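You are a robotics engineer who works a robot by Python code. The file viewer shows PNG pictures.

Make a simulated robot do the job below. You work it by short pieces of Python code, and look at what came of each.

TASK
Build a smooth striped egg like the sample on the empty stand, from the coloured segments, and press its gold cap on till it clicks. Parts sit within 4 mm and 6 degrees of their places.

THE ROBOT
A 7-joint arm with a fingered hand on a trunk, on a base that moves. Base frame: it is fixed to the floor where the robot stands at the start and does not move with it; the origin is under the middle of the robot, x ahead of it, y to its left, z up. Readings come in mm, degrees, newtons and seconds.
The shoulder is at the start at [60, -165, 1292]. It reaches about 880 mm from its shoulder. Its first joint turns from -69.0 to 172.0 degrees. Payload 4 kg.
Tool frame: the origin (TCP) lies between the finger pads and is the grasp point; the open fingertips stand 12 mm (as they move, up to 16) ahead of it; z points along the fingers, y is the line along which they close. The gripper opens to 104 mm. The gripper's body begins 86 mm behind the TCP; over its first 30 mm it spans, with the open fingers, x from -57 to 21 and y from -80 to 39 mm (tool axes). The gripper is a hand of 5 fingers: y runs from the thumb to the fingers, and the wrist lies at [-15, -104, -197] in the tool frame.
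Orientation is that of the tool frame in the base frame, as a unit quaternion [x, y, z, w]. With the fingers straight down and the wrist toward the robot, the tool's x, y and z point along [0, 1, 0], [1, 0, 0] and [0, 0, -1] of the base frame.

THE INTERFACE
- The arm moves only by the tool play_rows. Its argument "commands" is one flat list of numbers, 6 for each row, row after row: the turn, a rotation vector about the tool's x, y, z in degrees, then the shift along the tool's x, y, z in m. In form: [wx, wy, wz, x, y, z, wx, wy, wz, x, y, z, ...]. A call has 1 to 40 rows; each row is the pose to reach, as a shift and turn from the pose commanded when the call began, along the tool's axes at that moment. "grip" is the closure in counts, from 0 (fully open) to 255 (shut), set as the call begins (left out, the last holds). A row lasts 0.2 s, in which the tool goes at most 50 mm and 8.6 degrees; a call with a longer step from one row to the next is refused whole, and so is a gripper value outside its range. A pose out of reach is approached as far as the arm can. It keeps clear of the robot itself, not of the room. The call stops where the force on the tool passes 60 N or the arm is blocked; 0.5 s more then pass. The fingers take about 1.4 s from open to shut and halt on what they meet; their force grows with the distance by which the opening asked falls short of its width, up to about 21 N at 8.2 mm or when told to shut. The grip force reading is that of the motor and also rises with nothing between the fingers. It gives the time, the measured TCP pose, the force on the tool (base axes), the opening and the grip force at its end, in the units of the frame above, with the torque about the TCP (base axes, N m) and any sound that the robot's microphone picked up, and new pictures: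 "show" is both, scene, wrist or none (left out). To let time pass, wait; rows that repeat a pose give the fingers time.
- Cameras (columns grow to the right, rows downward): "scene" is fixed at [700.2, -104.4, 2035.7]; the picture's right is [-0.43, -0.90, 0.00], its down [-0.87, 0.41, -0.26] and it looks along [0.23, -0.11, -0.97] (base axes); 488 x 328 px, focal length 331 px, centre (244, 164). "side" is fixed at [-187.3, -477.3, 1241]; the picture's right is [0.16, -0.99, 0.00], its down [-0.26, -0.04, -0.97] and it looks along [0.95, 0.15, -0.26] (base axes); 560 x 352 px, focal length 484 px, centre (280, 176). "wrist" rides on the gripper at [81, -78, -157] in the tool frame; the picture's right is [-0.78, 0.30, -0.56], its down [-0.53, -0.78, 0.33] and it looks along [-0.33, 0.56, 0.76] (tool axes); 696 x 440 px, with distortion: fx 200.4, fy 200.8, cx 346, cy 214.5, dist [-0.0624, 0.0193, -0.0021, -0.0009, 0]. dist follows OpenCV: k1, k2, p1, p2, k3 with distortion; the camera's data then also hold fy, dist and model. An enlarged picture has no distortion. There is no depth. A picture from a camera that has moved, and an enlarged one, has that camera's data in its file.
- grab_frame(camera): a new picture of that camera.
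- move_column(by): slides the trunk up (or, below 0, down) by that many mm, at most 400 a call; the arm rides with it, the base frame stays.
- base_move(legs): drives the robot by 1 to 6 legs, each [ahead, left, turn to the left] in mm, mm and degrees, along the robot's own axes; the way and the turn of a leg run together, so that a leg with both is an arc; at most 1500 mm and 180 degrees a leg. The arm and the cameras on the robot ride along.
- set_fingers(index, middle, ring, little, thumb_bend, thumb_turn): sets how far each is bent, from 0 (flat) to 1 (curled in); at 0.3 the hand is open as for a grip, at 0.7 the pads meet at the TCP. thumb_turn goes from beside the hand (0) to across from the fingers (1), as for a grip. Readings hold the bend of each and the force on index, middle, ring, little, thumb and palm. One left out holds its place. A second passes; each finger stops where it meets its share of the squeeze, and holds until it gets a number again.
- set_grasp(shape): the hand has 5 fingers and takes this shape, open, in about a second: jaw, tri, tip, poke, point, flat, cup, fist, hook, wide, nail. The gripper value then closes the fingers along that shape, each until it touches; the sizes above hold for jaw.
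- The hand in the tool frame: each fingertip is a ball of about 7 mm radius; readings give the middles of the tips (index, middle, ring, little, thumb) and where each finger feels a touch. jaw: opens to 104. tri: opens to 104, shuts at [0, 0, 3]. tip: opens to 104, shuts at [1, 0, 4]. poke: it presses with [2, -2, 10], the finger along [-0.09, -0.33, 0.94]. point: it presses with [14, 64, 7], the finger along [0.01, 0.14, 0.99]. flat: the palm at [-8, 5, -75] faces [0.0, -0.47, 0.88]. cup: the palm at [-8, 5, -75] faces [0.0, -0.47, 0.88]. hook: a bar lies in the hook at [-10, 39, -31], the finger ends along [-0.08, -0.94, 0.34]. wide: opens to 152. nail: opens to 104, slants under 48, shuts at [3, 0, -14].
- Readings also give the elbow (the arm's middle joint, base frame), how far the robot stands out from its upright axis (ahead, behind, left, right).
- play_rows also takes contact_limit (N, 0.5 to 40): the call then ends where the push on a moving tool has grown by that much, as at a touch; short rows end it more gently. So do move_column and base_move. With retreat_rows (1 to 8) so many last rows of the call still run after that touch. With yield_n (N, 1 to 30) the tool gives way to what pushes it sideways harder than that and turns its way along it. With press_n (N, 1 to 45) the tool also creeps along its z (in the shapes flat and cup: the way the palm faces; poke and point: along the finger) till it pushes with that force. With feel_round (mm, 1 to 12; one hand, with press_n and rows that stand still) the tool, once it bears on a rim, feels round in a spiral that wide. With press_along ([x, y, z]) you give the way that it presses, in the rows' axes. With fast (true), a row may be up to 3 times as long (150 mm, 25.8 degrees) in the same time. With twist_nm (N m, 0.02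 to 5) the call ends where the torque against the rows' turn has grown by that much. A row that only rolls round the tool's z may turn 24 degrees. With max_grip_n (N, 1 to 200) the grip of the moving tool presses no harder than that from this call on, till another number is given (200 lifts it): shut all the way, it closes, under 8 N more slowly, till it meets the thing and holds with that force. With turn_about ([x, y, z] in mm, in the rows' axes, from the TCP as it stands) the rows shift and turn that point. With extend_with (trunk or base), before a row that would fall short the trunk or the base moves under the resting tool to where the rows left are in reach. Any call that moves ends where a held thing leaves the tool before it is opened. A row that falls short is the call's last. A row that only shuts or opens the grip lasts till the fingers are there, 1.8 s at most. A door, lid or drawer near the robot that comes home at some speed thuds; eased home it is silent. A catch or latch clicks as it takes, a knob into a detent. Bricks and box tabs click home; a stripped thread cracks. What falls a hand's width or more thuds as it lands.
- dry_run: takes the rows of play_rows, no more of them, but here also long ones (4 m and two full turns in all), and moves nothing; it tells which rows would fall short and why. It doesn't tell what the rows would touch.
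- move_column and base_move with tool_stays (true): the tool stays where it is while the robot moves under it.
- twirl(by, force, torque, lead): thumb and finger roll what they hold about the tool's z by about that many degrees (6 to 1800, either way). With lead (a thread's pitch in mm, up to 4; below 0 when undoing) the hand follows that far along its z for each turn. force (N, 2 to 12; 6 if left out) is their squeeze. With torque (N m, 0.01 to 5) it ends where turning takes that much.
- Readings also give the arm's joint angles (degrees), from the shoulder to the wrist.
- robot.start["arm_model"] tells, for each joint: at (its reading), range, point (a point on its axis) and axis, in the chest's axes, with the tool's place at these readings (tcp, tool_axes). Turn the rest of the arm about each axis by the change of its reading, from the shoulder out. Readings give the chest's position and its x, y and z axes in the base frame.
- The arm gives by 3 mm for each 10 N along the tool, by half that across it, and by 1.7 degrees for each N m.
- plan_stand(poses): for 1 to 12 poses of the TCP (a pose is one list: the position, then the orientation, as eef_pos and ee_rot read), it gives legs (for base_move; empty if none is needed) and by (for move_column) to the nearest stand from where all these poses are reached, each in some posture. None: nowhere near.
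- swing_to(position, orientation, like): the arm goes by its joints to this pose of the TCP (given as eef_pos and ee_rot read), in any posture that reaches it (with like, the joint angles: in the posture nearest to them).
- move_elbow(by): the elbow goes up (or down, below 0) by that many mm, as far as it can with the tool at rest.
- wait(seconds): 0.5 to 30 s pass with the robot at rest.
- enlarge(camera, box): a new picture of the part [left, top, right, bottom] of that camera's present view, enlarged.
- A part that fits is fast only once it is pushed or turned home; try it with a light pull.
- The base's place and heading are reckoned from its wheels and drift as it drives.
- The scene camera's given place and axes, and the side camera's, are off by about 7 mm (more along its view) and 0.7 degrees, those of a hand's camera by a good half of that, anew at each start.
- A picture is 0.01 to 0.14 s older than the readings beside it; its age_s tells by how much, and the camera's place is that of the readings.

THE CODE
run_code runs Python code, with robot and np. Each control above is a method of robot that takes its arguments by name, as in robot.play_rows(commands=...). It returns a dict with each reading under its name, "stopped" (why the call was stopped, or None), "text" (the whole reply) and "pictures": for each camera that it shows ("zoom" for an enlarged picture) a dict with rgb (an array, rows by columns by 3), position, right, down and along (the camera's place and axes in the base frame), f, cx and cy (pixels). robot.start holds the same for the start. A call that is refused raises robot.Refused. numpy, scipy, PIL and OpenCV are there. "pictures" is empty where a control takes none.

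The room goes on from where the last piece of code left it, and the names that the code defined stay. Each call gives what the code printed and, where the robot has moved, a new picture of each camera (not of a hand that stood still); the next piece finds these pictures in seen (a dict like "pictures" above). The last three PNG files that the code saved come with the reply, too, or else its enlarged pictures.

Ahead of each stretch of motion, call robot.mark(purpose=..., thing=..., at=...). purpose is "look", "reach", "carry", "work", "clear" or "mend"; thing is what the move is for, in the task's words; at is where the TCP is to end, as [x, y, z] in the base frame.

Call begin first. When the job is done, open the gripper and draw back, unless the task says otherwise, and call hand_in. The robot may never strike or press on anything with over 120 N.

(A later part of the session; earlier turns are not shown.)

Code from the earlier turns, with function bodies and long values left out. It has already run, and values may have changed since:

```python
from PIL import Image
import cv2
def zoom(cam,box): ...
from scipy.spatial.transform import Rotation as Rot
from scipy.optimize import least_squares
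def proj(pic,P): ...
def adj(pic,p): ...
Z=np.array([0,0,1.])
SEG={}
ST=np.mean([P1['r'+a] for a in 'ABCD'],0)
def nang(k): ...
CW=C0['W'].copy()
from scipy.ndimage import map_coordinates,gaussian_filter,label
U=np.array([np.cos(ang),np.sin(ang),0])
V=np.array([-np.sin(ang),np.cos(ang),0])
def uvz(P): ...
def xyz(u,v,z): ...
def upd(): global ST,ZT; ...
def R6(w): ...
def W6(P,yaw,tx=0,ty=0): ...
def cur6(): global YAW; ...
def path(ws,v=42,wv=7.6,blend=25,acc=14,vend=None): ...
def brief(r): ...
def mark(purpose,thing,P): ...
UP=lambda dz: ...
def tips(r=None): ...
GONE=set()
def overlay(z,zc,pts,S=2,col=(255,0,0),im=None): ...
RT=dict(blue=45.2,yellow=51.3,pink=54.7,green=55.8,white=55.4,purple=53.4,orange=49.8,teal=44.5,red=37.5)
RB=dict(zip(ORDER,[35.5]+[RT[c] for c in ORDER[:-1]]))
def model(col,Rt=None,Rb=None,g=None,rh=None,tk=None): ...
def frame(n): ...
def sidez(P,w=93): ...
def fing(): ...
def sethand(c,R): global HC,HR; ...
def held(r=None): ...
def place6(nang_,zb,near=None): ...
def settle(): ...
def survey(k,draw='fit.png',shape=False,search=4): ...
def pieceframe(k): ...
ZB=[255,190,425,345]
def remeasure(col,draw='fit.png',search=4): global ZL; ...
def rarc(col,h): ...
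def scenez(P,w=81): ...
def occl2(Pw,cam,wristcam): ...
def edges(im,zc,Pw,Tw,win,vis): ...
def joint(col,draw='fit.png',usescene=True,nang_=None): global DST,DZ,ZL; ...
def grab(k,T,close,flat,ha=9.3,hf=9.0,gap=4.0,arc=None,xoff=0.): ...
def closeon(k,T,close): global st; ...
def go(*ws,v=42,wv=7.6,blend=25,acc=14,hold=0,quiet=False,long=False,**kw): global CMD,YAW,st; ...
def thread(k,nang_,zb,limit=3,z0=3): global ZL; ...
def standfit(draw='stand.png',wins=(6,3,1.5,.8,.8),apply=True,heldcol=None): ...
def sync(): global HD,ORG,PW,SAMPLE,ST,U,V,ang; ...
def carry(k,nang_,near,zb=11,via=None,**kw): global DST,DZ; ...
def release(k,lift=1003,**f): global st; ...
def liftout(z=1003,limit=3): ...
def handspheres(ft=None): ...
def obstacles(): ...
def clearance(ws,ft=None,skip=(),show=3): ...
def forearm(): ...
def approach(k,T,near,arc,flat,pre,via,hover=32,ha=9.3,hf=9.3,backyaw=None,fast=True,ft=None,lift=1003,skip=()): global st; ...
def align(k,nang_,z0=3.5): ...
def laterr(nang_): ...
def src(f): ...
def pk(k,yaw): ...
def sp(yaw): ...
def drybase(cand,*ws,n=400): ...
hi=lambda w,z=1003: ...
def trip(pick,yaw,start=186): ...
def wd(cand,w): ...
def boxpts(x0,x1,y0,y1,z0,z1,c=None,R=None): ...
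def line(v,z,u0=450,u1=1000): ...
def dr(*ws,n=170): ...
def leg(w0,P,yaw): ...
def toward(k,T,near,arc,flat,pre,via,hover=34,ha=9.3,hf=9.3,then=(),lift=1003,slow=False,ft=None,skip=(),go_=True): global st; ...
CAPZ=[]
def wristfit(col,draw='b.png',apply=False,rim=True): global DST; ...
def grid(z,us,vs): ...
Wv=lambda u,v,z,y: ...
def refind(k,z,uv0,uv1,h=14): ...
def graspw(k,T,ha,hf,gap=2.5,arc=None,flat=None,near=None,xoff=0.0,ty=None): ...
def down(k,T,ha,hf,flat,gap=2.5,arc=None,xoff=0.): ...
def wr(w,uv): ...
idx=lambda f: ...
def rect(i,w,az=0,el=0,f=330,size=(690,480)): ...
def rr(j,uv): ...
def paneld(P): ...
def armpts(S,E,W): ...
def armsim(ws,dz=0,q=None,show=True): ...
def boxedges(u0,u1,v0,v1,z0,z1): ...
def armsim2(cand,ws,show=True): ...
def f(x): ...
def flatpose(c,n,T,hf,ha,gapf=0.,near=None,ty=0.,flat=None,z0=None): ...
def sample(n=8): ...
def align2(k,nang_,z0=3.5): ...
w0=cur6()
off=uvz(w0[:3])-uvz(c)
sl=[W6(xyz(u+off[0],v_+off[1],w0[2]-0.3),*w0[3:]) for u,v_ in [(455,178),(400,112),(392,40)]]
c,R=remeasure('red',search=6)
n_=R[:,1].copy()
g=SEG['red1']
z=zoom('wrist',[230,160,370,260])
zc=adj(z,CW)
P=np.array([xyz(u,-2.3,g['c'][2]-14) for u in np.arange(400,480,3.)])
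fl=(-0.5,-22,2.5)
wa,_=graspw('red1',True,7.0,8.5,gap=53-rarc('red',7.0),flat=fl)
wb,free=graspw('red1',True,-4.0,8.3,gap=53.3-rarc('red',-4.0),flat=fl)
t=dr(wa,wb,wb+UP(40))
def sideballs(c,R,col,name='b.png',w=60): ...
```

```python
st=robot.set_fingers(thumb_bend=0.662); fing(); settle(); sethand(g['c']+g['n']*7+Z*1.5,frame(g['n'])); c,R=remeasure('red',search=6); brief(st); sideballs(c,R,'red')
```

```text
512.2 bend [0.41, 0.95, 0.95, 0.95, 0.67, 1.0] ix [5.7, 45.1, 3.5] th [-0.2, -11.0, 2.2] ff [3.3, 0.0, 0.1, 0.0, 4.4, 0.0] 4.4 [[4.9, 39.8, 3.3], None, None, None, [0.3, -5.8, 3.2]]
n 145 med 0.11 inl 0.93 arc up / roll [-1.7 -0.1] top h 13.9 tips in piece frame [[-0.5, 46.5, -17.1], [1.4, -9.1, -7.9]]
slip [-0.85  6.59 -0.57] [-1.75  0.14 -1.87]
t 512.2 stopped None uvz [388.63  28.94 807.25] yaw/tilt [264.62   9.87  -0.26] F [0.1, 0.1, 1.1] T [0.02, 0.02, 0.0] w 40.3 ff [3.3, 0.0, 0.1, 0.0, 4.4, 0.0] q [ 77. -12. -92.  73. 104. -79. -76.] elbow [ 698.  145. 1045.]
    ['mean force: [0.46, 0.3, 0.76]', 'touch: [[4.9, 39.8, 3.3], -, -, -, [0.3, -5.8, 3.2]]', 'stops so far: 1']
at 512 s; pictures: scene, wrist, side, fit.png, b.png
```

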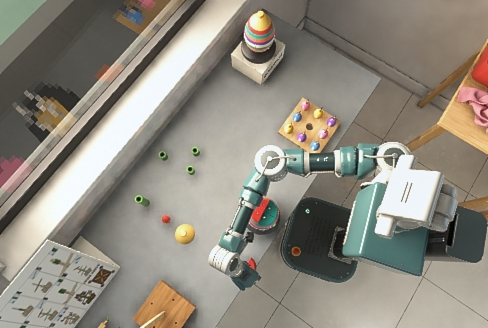

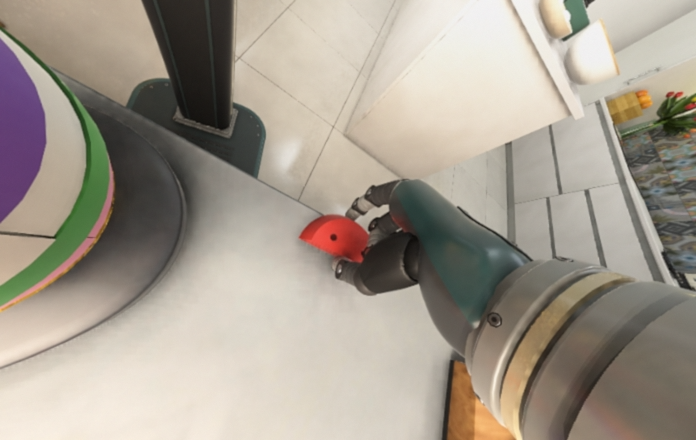

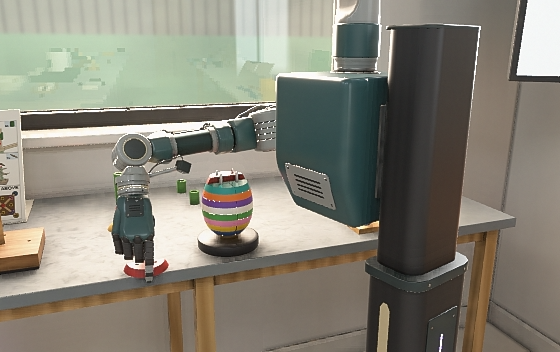

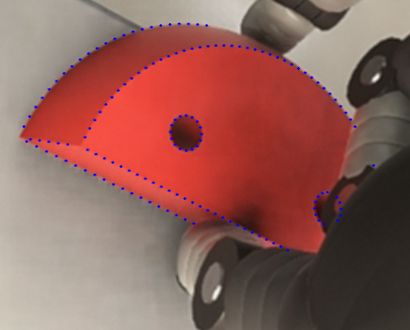

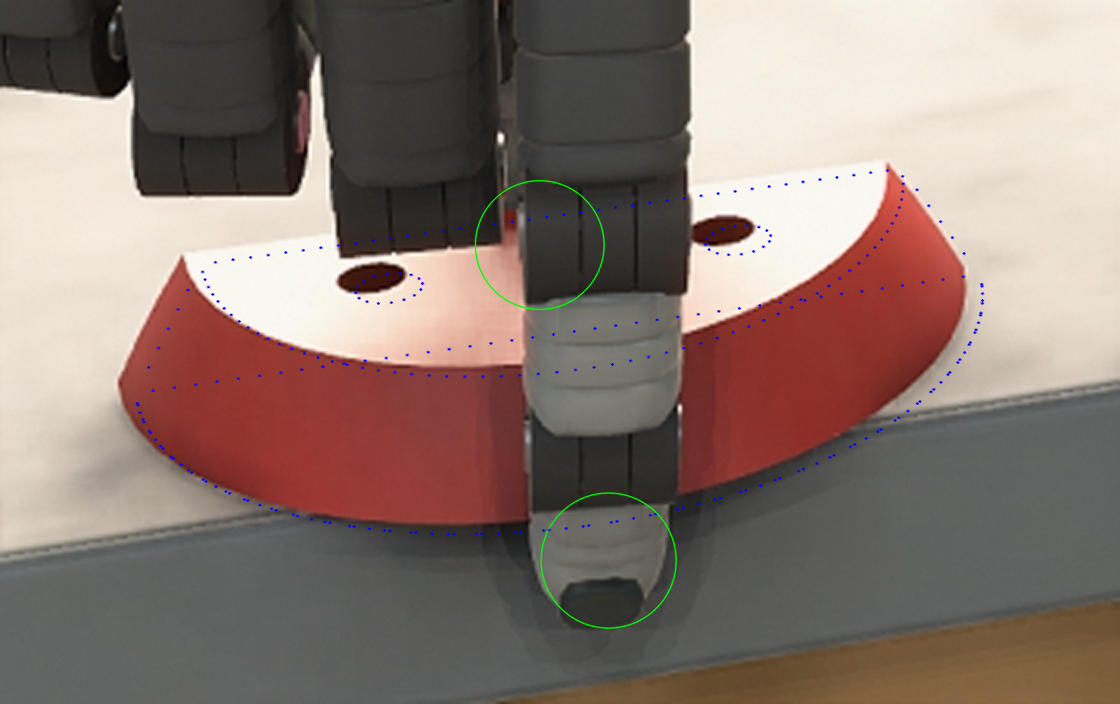

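```python
mark('carry','red segment',cur6()+UP(14))
go(cur6()+UP(14),v=3.5,acc=2,quiet=True); settle(); fing(); c,R=remeasure('red',search=6)
DST=np.zeros(3); DZ=0; e=place6(-90,24,near=276); print(uvz(e[:3]),e[3:]); tx_=e[4]
a=cur6()+UP(25); a[:3]+=V*8
via=[W6(xyz(410,52,945),266,tx_),W6(xyz(490,68,1006),269,tx_)]
print(clearance([cur6(),a,*via,e],show=4)); print(dr(a,*via,e,e+UP(-35))); q=armsim([cur6(),a,*via,e],show=False)
```

```text
513.5 bend [0.41, 0.95, 0.95, 0.95, 0.67, 1.0] ix [5.7, 45.1, 3.5] th [-0.2, -11.0, 2.2] ff [3.6, 0.1, 0.0, 0.0, 3.6, 0.0] 3.2 [[5.3, 39.9, 4.5], None, None, None, [1.5, -5.0, 0.1]]
n 144 med 0.11 inl 0.91 arc up / roll [-2.6 -0.1] top h 28.8 tips in piece frame [[-0.4, 46.8, -16.6], [1.4, -9.0, -8.2]]
slip [-0.05 -0.06  0.2 ] [-0.87 -0.02 -0.04]
[ 571.75   82.48 1002.61] [272.36   7.25  -0.16]
clearance [('rods', 21), ('egg', 22), ('foot', 111), ('cap', 174)]
20.775224498654893
every row is in reach
at 514 s; pictures: scene, wrist, side, fit.png
```

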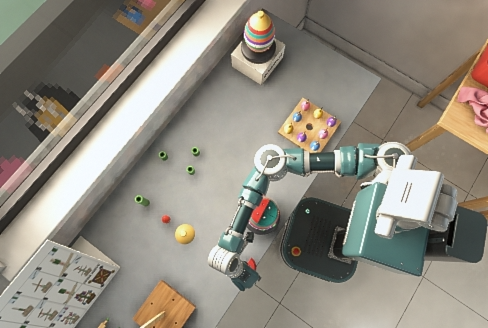

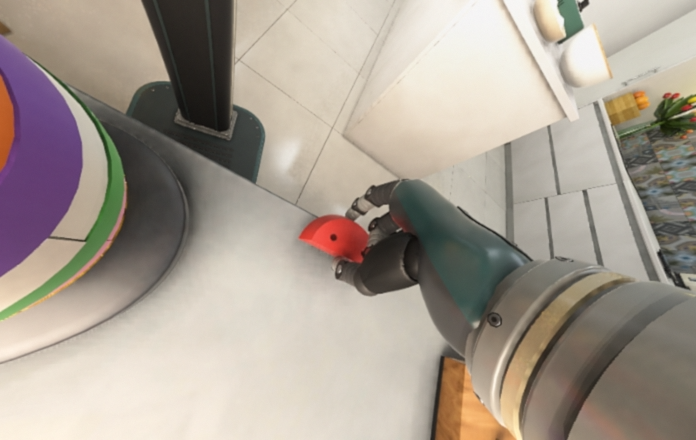

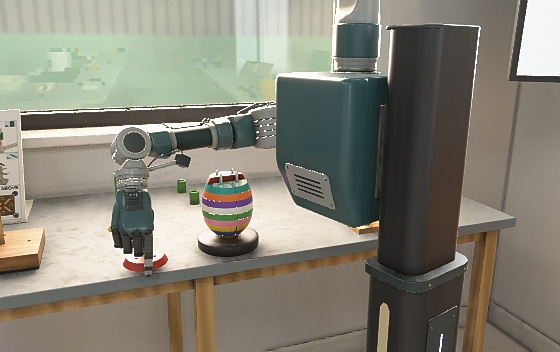

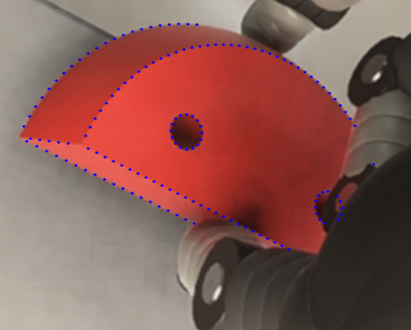

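```python
via=[W6(xyz(392,52,860),265,8.5),W6(xyz(410,60,950),266,tx_),W6(xyz(490,70,1008),269,tx_)]
print(clearance([cur6(),cur6()+UP(6),*via,e],show=3))
carry('red1',-90,276,via=via,first=6); joint('red',nang_=-90,rim=True)
```

```text
clearance [('rods', 21), ('egg', 22), ('foot', 109)]
20.775224498654893
every row is in reach
t 517.4 stopped None uvz [572.37  80.41 992.3 ] yaw/tilt [272.18   7.03  -0.09] F [-0.3, -0.4, -0.5] T [-0.01, -0.01, -0.01] w 40.6 ff [3.1, 0.0, 0.0, 0.0, 3.1, 0.0] q [ 94.  19. -82. 103. 126. -93. -77.] elbow [ 867.  201. 1152.]
    ['mean force: [-0.05, 0.01, -0.43]', 'touch: [[4.9, 38.0, 4.2], -, -, -, [0.7, -5.5, 2.3]]', "joints allow a turn about the tool's z of: [260.0, -110.0]", 'stops so far: 1']
517.4 bend [0.42, 0.95, 0.95, 0.95, 0.67, 1.0] ix [6.3, 43.2, 4.0] th [-0.2, -11.2, 3.0] ff [3.1, 0.0, 0.0, 0.0, 3.1, 0.0] 3.3 [[4.9, 38.0, 4.2], None, None, None, [0.7, -5.5, 2.3]]
pts [140, 127, 10] 2 inl 0.95 arm offset [ 1.   -1.47  0.58] sd [0.75 0.22 0.5 ] slip [-0.11 -1.64 -1.1 ] [ 1.41 -0.   -0.46]
rel. to stand (chord, n, underside over tips) [ 1.18 -2.16 11.25] rot [ 1.55  0.17 -0.63]
pts [138, 127, 10] 2 inl 0.96 arm offset [ 0.78 -1.47  0.32] sd [0.13 0.11 0.44] slip [ 0.11  0.11 -0.28] [ 0.01 -0.01  0.05]
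rim points 83 res 0.22
rel. to stand (chord, n, underside over tips) [ 1.16 -2.22 11.23] rot [ 1.56  0.16 -0.57]
at 517 s; pictures: scene, wrist, side, b.png, fit.png
```

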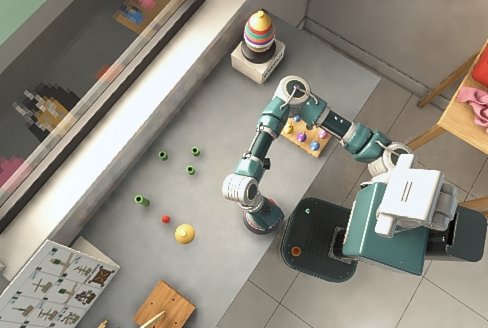

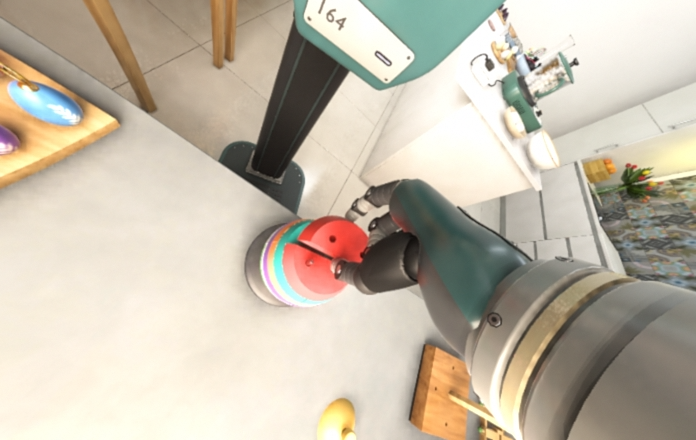

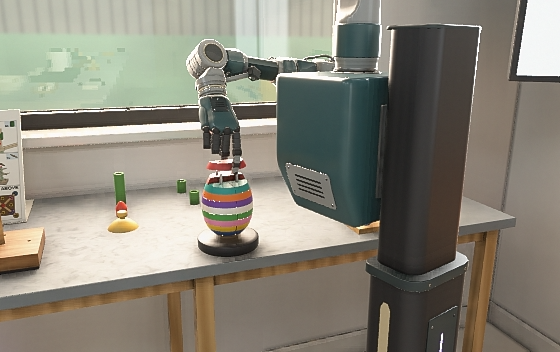

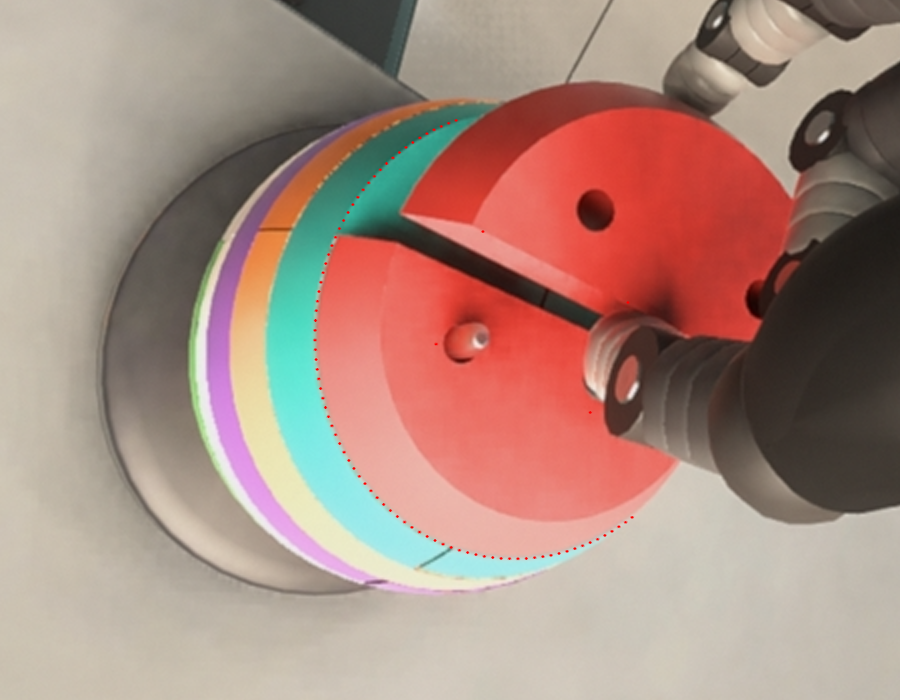

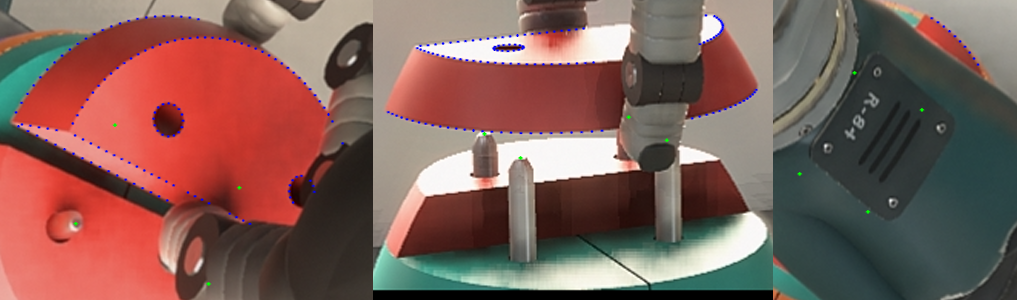

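```python
align2('red1',-90); e=laterr(-90); print(e)
if e<1.3: thread('red1',-90,-9,limit=1.8,z0=2)
```

```text
pts [138, 127] 2 inl 0.95 arm offset [ 0.74 -2.21 -0.3 ] sd [0.13 0.12 0.43] slip [-0.06 -0.05  0.2 ] [-0.18  0.07  0.  ]
rim points 79 res 0.28
rel. to stand (chord, n, underside over tips) [ 0.34 -0.12  3.05] rot [-0.24 -0.08 -0.14]
0.3591105760088113
t 519.8 stopped stopped in row 4: the force on the tool changed by as much as was asked; the commanded pose now lies on the row's line, as far along as the tool got uvz [572.44  77.72 971.7 ] yaw/tilt [272.9    8.66  -0.42] F [-0.8, -1.5, -0.4] T [-0.01, -0.01, -0.01] w 42.5 ff [2.4, 0.1, 0.0, 0.1, 0.2, 0.0] q [ 93.  19. -83. 105. 122. -91. -78.] elbow [ 867.  201. 1141.]
    ['touch: [[5.4, 37.4, 3.7], -, -, -, -]', "joints allow a turn about the tool's z of: [220.0, -120.0]", 'stops so far: 1', "stopped in row 4: the force on the tool changed by as much as was asked; the commanded pose now lies on the row's line, as far along as the tool got"]
519.8 bend [0.43, 0.95, 0.95, 0.95, 0.62, 1.0] ix [6.6, 42.3, 4.0] th [-0.5, -14.7, 1.5] ff [2.4, 0.1, 0.0, 0.1, 0.2, 0.0] 0.9 [[5.4, 37.4, 3.7], None, None, None, None]
rel. to stand (chord, n, underside over tips) [ 1.85  0.64 -9.39] rot [-0.17 -0.22  0.15]
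rod tips in tool [[-15.0, -16.0, 0.0], [-14.0, 8.0, -3.0], [21.0, -18.0, 0.0], [22.0, 6.0, -3.0]]
at 520 s; pictures: scene, wrist, side, b.png
```

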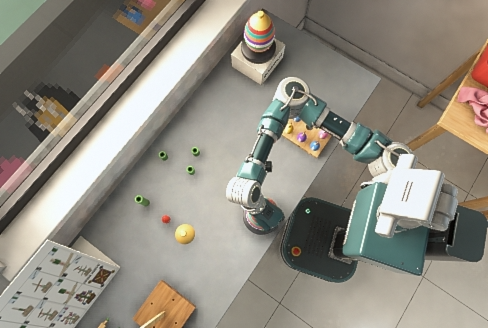

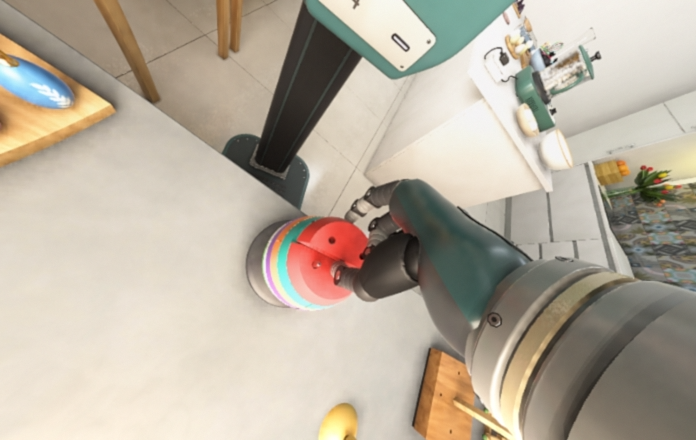

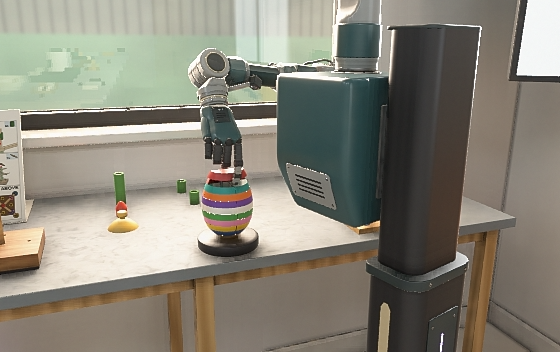

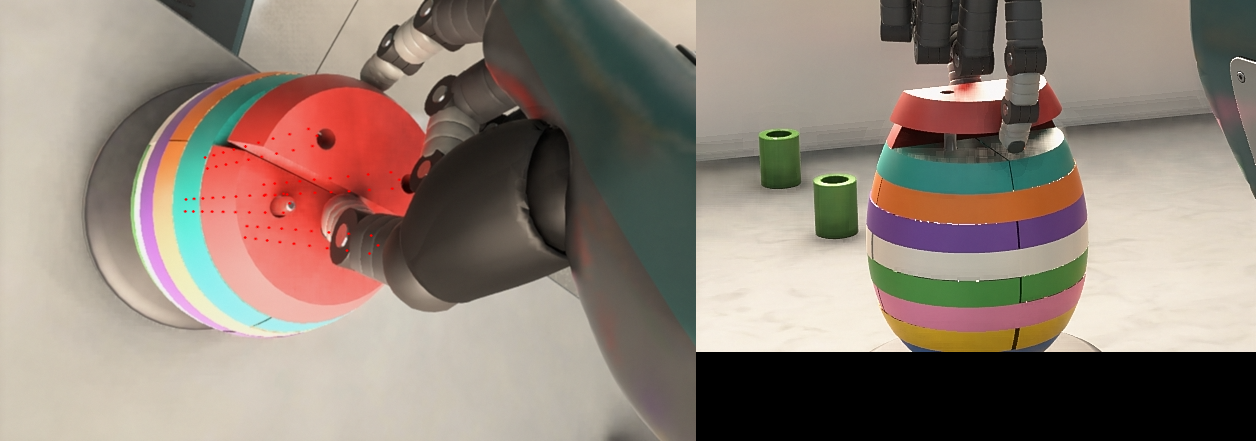

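```python
release('red1',index=0.35,thumb_bend=0.57)
Image.fromarray(zoom('wrist',ZB)['rgb']).save('a.png')
```

```text
520.9 bend [0.35, 0.95, 0.95, 0.95, 0.49, 1.0] ix [6.2, 52.0, 3.8] th [-2.1, -25.9, 3.0] ff [0.0, 0.0, 0.0, 0.0, 0.1, 0.1] 0.0 None
[] [0.0, -0.3, 0.4]
at 521 s; pictures: scene, wrist, side, b.png, a.png
```

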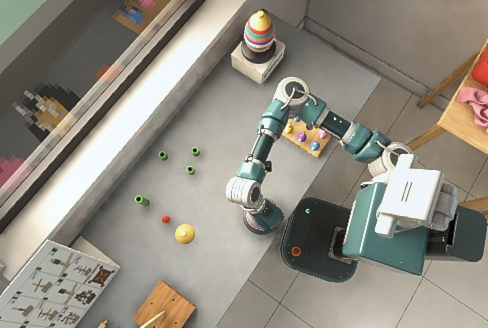

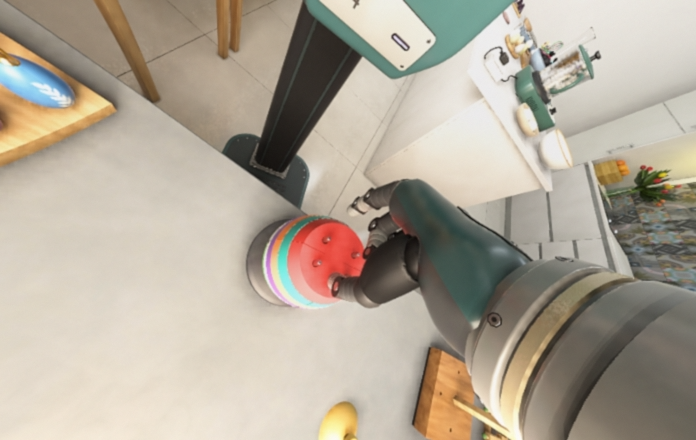

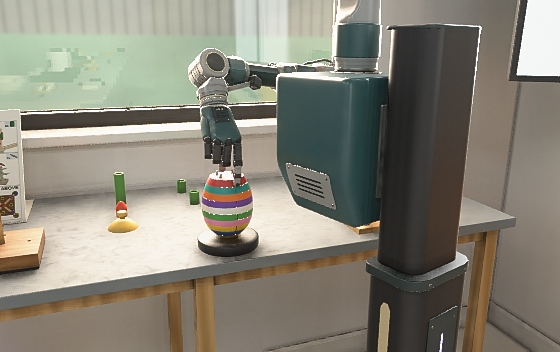

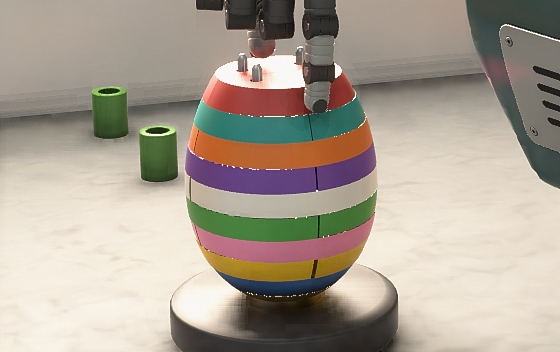

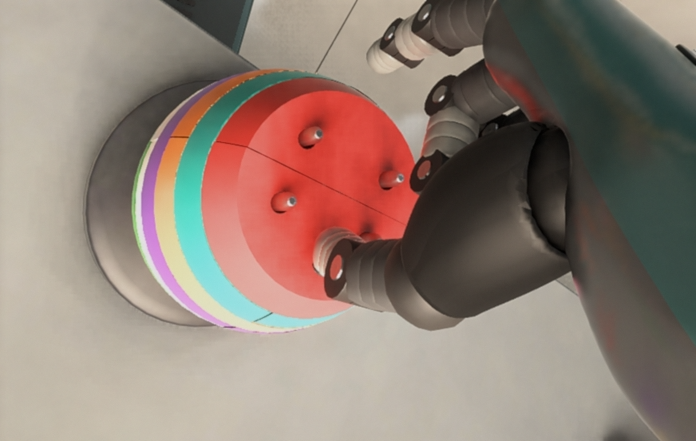

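```python
NL=9; settle()
C0_=xyz(360,276,ZT)
zs=sidez(C0_+Z*20,w=70); zt=scenez(C0_+Z*20,w=60)
def ringp(c,r,h,n=60):
    a=np.linspace(0,2*np.pi,n,endpoint=False); return c+np.stack([r*np.cos(a),r*np.sin(a),h+0*a],1)
def capmodel(c): return np.r_[ringp(c,36.5,0),ringp(c,10,41),ringp(c,10,31)]
Image.fromarray(overlay(zs[0],zs[1],capmodel(C0_),S=2)).save('a.png'); Image.fromarray(overlay(zt[0],zt[1],capmodel(C0_),S=2)).save('b.png')
z,zc,ep=CAPZ[2]; Image.fromarray(overlay(z,zc,capmodel(C0_),S=2)).save('c.png')
```

```text
at 521 s; pictures: a.png, b.png, c.png
```

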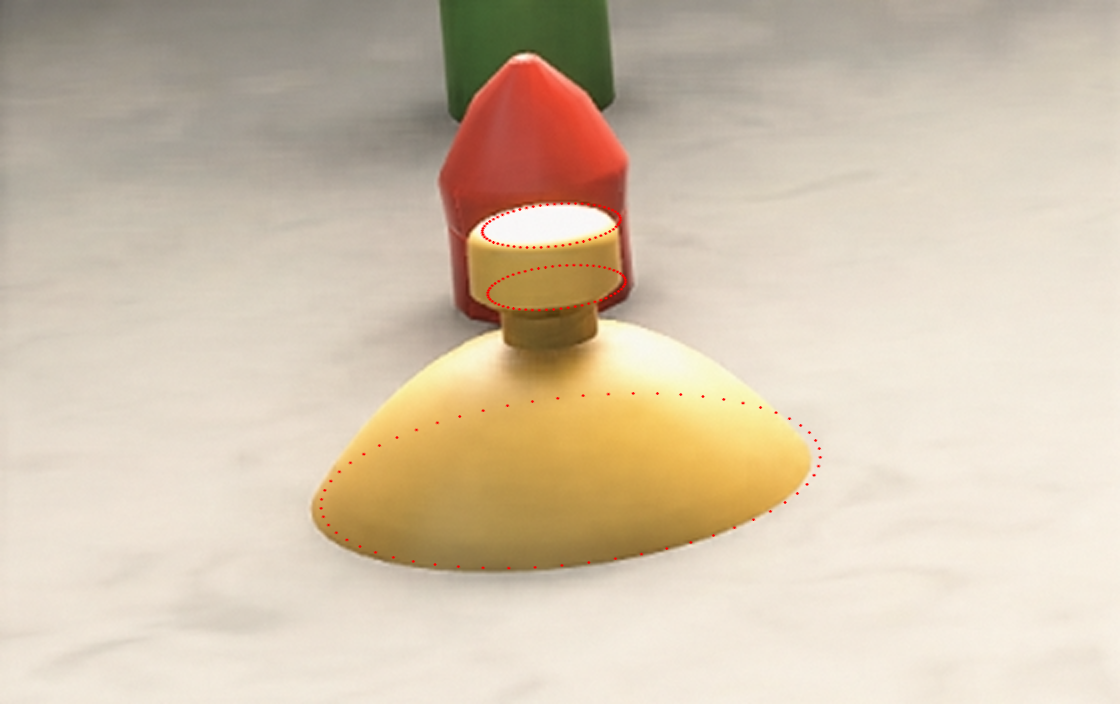

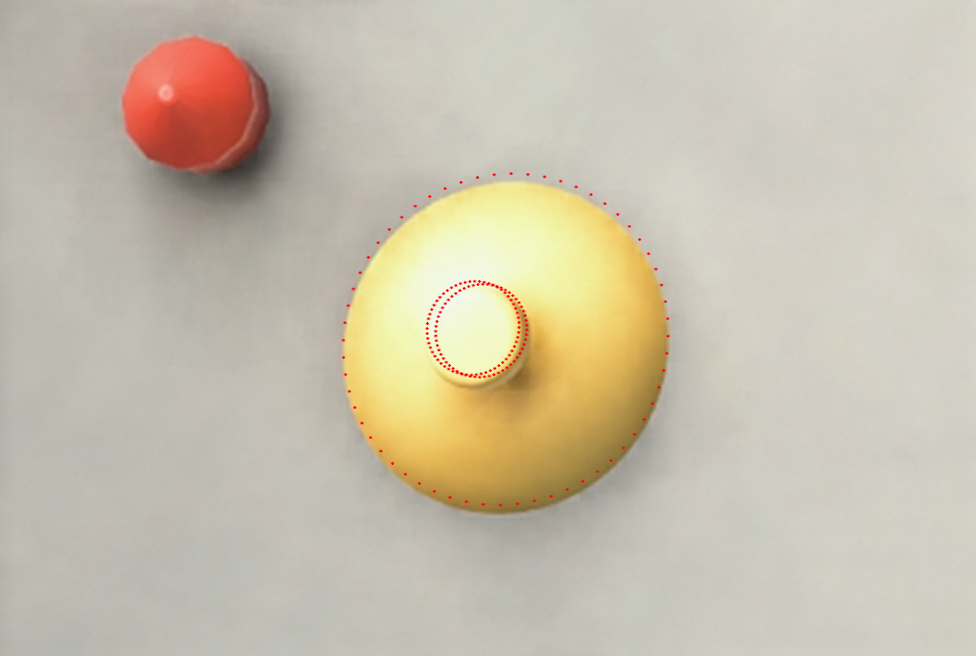

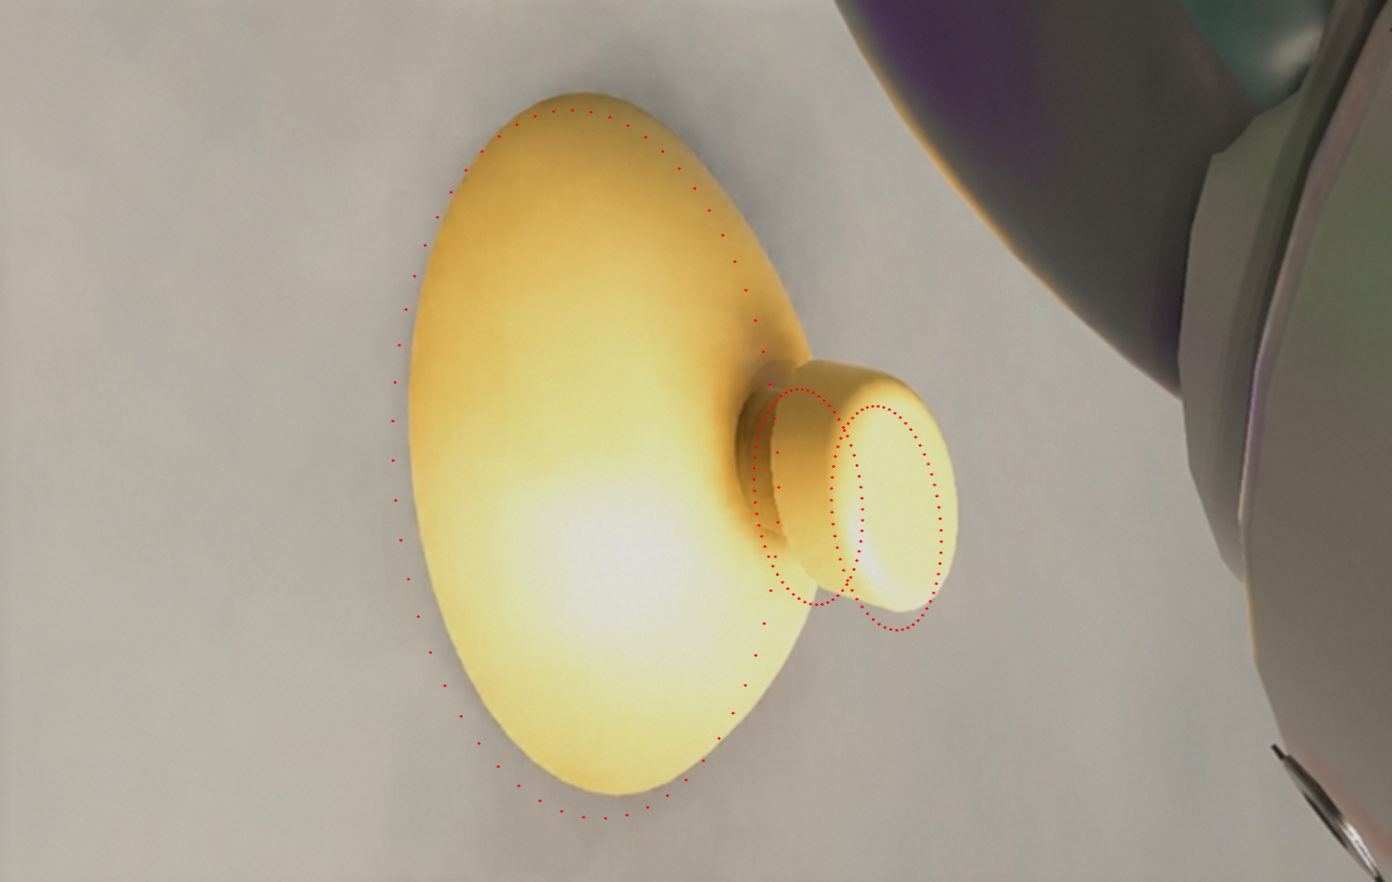

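```python
RC=36.4
aa=np.linspace(0,2*np.pi,120,endpoint=False); RG=np.stack([np.cos(aa),np.sin(aa),0*aa],1); TG=np.cross(Z,RG)
def rimvis(c,R,cam,slope=40):
    """base rim points whose dome flank faces the camera, or that form the outline"""
    P=c+RG@R.T*RC; nrm=(RG*np.cos(np.radians(slope))+Z*np.sin(np.radians(slope)))@R.T; d=cam-P; return (nrm*d).sum(1)/np.linalg.norm(d,axis=1)>0.12
def capfit(views,c,R,free=(0,1),wins=(4,2,1,.8),draw='fit.png',wristfirst=False):
    ims=[gaussian_filter(v[0]['rgb'].astype(np.float32),(0.7,0.7,0)) for v in views]; x=np.zeros(5); free=list(free)
    wl=lambda x:(c+x[:3],Rot.from_rotvec(np.radians([x[3],x[4],0])).as_matrix()@R)
    for win in wins:
        cc,Rr=wl(x); P=cc+RG@Rr.T*RC; M=[edges(im,v[1],P,TG@Rr.T,win,rimvis(cc,Rr,v[1]['position'])&~occl2(P,v[1]['position'],wristfirst and j==0)) for j,(im,v) in enumerate(zip(ims,views))]
        def f(y):
            xx=x.copy(); xx[free]=y; cc,Rr=wl(xx); P=cc+RG@Rr.T*RC
            return np.concatenate([((proj(v[1],P)-m[1])*m[2]).sum(1)[m[0]] for v,m in zip(views,M)]+[y/10])
        s=least_squares(f,x[free],loss='cauchy',f_scale=max(.6,win)); x[free]=s.x
    cc,Rr=wl(x); print('cap',uvz(cc),'moved',x,'pts',[int(m[0].sum()) for m in M],'inl %.2f'%(np.abs(s.fun)<1).mean())
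    if draw:
        o=[overlay(v[0],v[1],np.r_[(cc+RG@Rr.T*RC)[m[0]],cc+(RG[::3]*10+Z*41)@Rr.T],S=1)[:328] for v,m in zip(views,M)]; Image.fromarray(np.hstack(o)).save(draw)
    return cc,Rr
CC,CR=capfit([zs,zt],C0_,np.eye(3))
wc=W6(CC+Z*31,192); GONE.add('cap'); a=hi(cur6(),1000)
vin=[Wv(480,170,1000,235),Wv(375,262,925,196),wc+UP(42)]; top=np.r_[ST[:2],ST[2]-8.5]; wt=W6(top+Z*31,188)
ftt=np.array([[8,28,3.7],[-8,28,3.7],[-23,-15,-54],[-34,-14,-59],[0,-28,2.8]],float)
print(clearance([a,*vin,wc],ft=ftt,show=4)); print(dr(a,*vin,wc,wc+UP(60),Wv(450,190,1020,190),wt+UP(30),wt+UP(-15))); q=armsim([a,*vin,wc,wc+UP(60),Wv(450,190,1020,190),wt+UP(30)],show=False)
```

```text
cap [358.52 274.76 800.63] moved [-1.82  0.67  0.    0.    0.  ] pts [64, 120] inl 1.00
clearance [('egg', 7), ('rods', 12), ('redtip', 50), ('talltube', 131)]
6.903403949783296
every row is in reach
at 521 s; pictures: scene, wrist, side, fit.png
```

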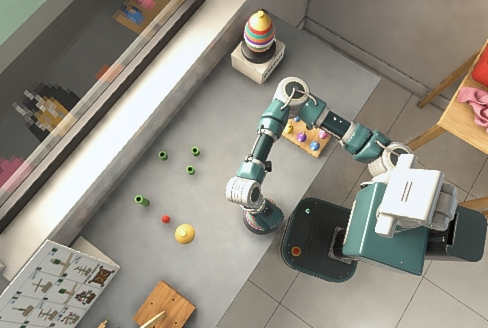

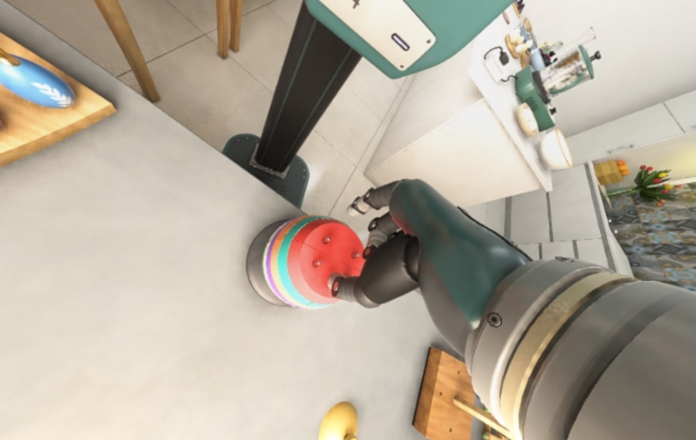

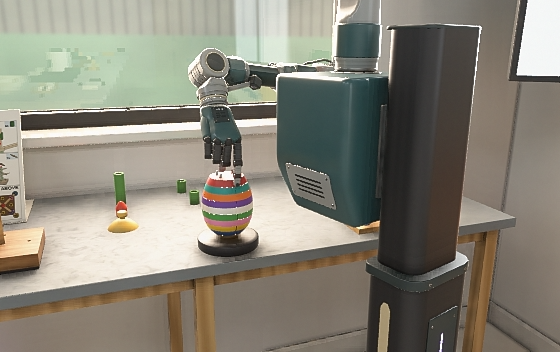

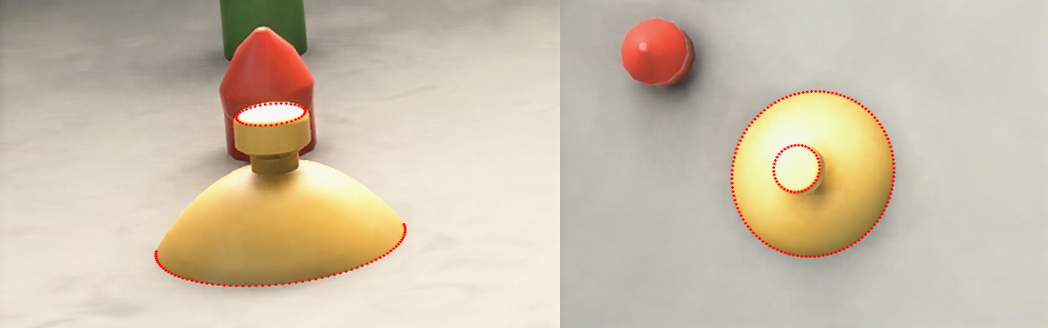

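```python
print(cur6(), uvz(np.array(cur6()[:3])))
print(CC, uvz(CC), ST, uvz(ST))
print(st['text'])
```

```text
[ 795.48 -221.41  970.25  272.92    8.73   -0.55] [572.22  80.94 970.25]
[857.42  60.37 800.63] [358.52 274.76 800.63] [ 799.58 -220.56  972.04] [573.52  84.91 972.04]
time: 520.9
eef_pos: [793.9, -223.1, 972.3]
ee_rot: [0.875, -0.479, 0.032, -0.068]
force: [0.0, -0.3, 0.4]
mean force: [-0.33, -0.23, -0.01]
torque: [0.02, 0.01, 0.01]
width: 64.1
finger_force: 0.0
shape: fingers
bend: [0.35, 0.95, 0.95, 0.95, 0.49, 1.0]
finger forces: [0.0, 0.0, 0.0, 0.0, 0.1, 0.1]
fingertips: [[6.2, 52.0, 3.8], [-10.2, -12.3, -48.7], [-23.5, -15.4, -53.9], [-33.9, -14.1, -58.9], [-2.1, -25.9, 3.0]]
joint angles: [92.9, 19.0, -82.6, 104.8, 122.3, -91.1, -77.6]
elbow: [1046.2, -417.8, 1141.2]
trunk travel left (down, up): [-617.0, 293.0]
robot x, y, heading: [595.4, -519.2, 46.9]
stands out: [483.0, 240.0, 240.0, 318.0]
chest position: [597.3, -522.7, 1121.0]
chest axes: [[0.6847, 0.7288, -0.0027], [-0.7288, 0.6847, 0.0013], [0.0028, 0.0011, 1.0]]
stops so far: 1
at 521 s; pictures: none, as the robot has not moved
```

```python
a=sidez(CC+Z*20,w=70); b=scenez(CC+Z*10,w=60); c=sidez(ST-Z*40,w=220)
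Image.fromarray(a[0]['rgb']).save('a.png'); Image.fromarray(b[0]['rgb']).save('b.png'); Image.fromarray(c[0]['rgb']).save('c.png')
print(a[0]['rgb'].shape)
```

```text
(352, 560, 3)
at 521 s; pictures: a.png, b.png, c.png
```

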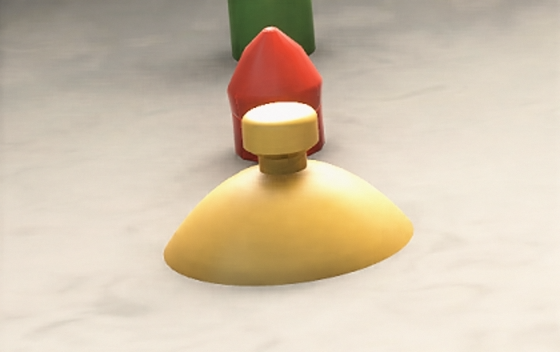

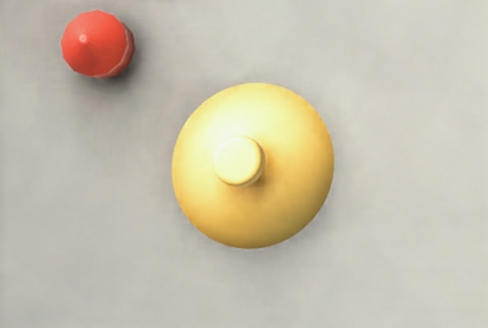

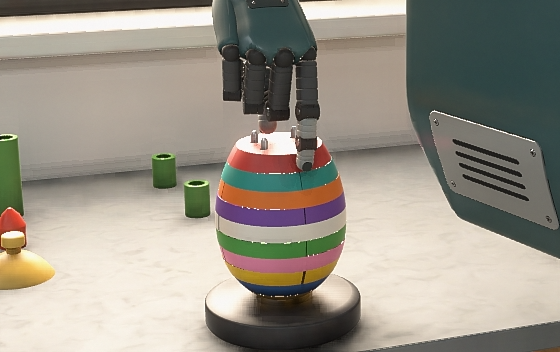

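```python
w0=cur6(); a=hi(w0,1012)
mark('clear','red segment',a)
go(a,contact_limit=None) if False else go(a,v=25)
print(uvz(tips()[0]),uvz(tips()[4]))
z=sidez(ST+Z*10,w=160); Image.fromarray(z[0]['rgb']).save('a.png')
```

```text
t 522.0 stopped None uvz [ 572.62   78.42 1014.4 ] yaw/tilt [272.79   8.6   -0.53] F [0.3, 0.1, -0.6] T [-0.01, 0.04, -0.05] w 63.8 ff [0.1, 0.1, 0.2, 0.1, 0.1, 0.0] q [ 96.  18. -79. 103. 126. -95. -76.] elbow [ 865.  198. 1161.]
    ["joints allow a turn about the tool's z of: [260.0, -110.0]", 'stops so far: 1']
[ 581.22   27.94 1002.81] [ 569.24  104.35 1015.33]
at 522 s; pictures: scene, wrist, side, a.png
```

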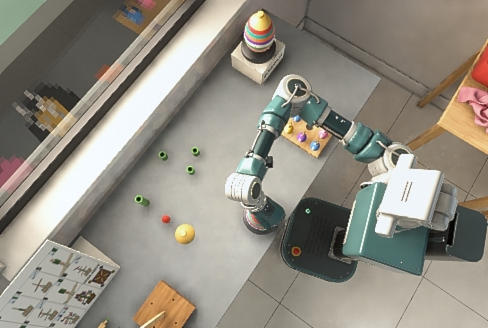

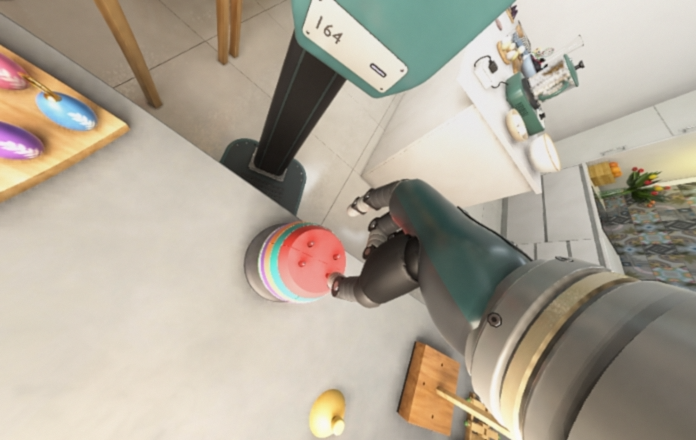

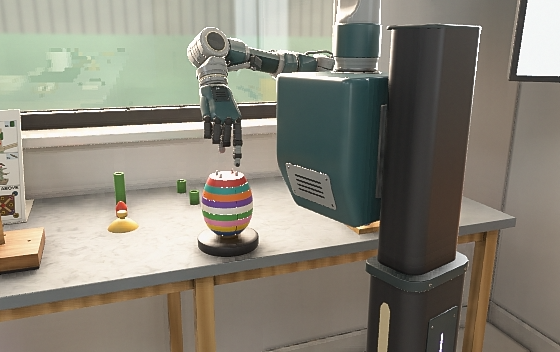

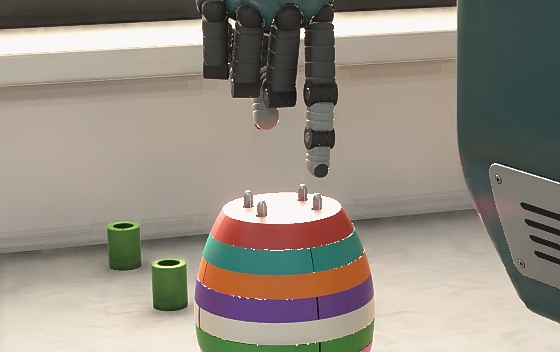

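```python
z=sidez(ST-Z*105,w=90); Image.fromarray(z[0]['rgb']).save('a.png')
z=sidez(ST-Z*35,w=90); Image.fromarray(z[0]['rgb']).save('b.png')
zw=zoom('wrist',[230,205,380,320]); Image.fromarray(zw['rgb']).save('c.png')
print(RT,RB)
```

```text
{'blue': 44.9, 'yellow': 51.3, 'pink': 54.7, 'green': 55.9, 'white': 55.4, 'purple': 53.4, 'orange': 49.8, 'teal': 44.35, 'red': 36.5} {'blue': 35.5, 'yellow': 44.9, 'pink': 51.3, 'green': 54.7, 'white': 55.9, 'purple': 55.4, 'orange': 53.4, 'teal': 49.65, 'red': 44.2}
at 522 s; pictures: a.png, b.png, c.png
```

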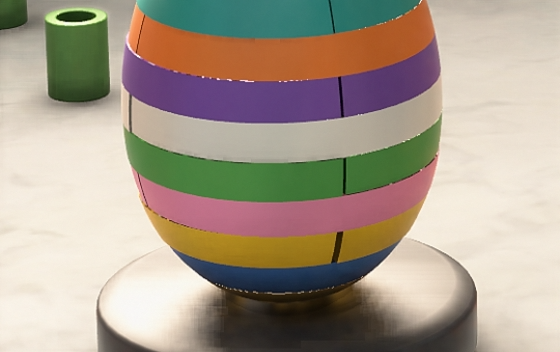

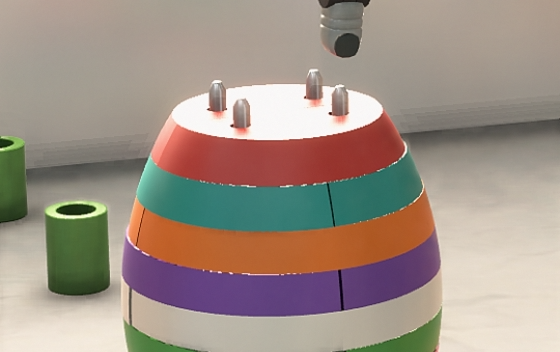

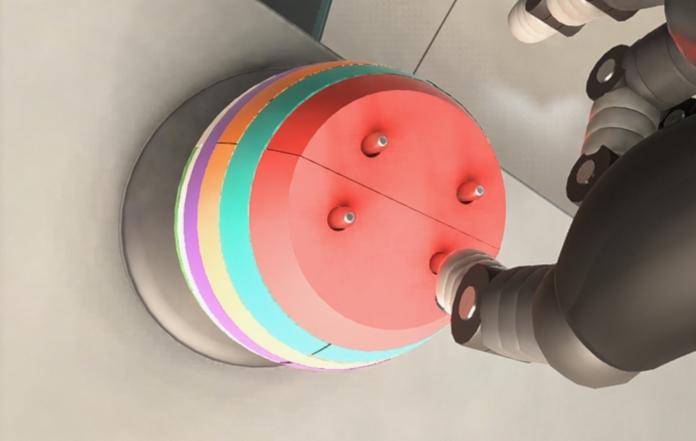

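```python
vs=[scenez(CC+Z*10,w=60),sidez(CC+Z*20,w=93)]
c1,_=capfit(vs,CC,np.eye(3))
wc=W6(CC+Z*27.7,192)
vin=[Wv(480,170,1005,235),Wv(375,262,925,196),wc+UP(40)]
print(dr(*vin,wc))
ft=np.array([[6,30,4],[-11,30,4],[-23.5,-15,-54],[-34,-14,-59],[0,-30,3]],float)
clearance([cur6(),*vin,wc],ft=ft)
print(len(path([cur6(),*vin])))
print(R6(wc).round(2),U,V)
```

```text
cap [358.52 274.81 800.63] moved [0.05 0.02 0.   0.   0.  ] pts [120, 64] inl 1.00
every row is in reach
clearance [('egg', 18), ('rods', 25), ('redtip', 48)]
15
[[-0.75 -0.67  0.  ]
 [-0.67  0.75  0.  ]
 [ 0.    0.   -1.  ]] [ 0.5  -0.87  0.  ] [0.87 0.5  0.  ]
at 522 s; pictures: scene, wrist, side, fit.png
```

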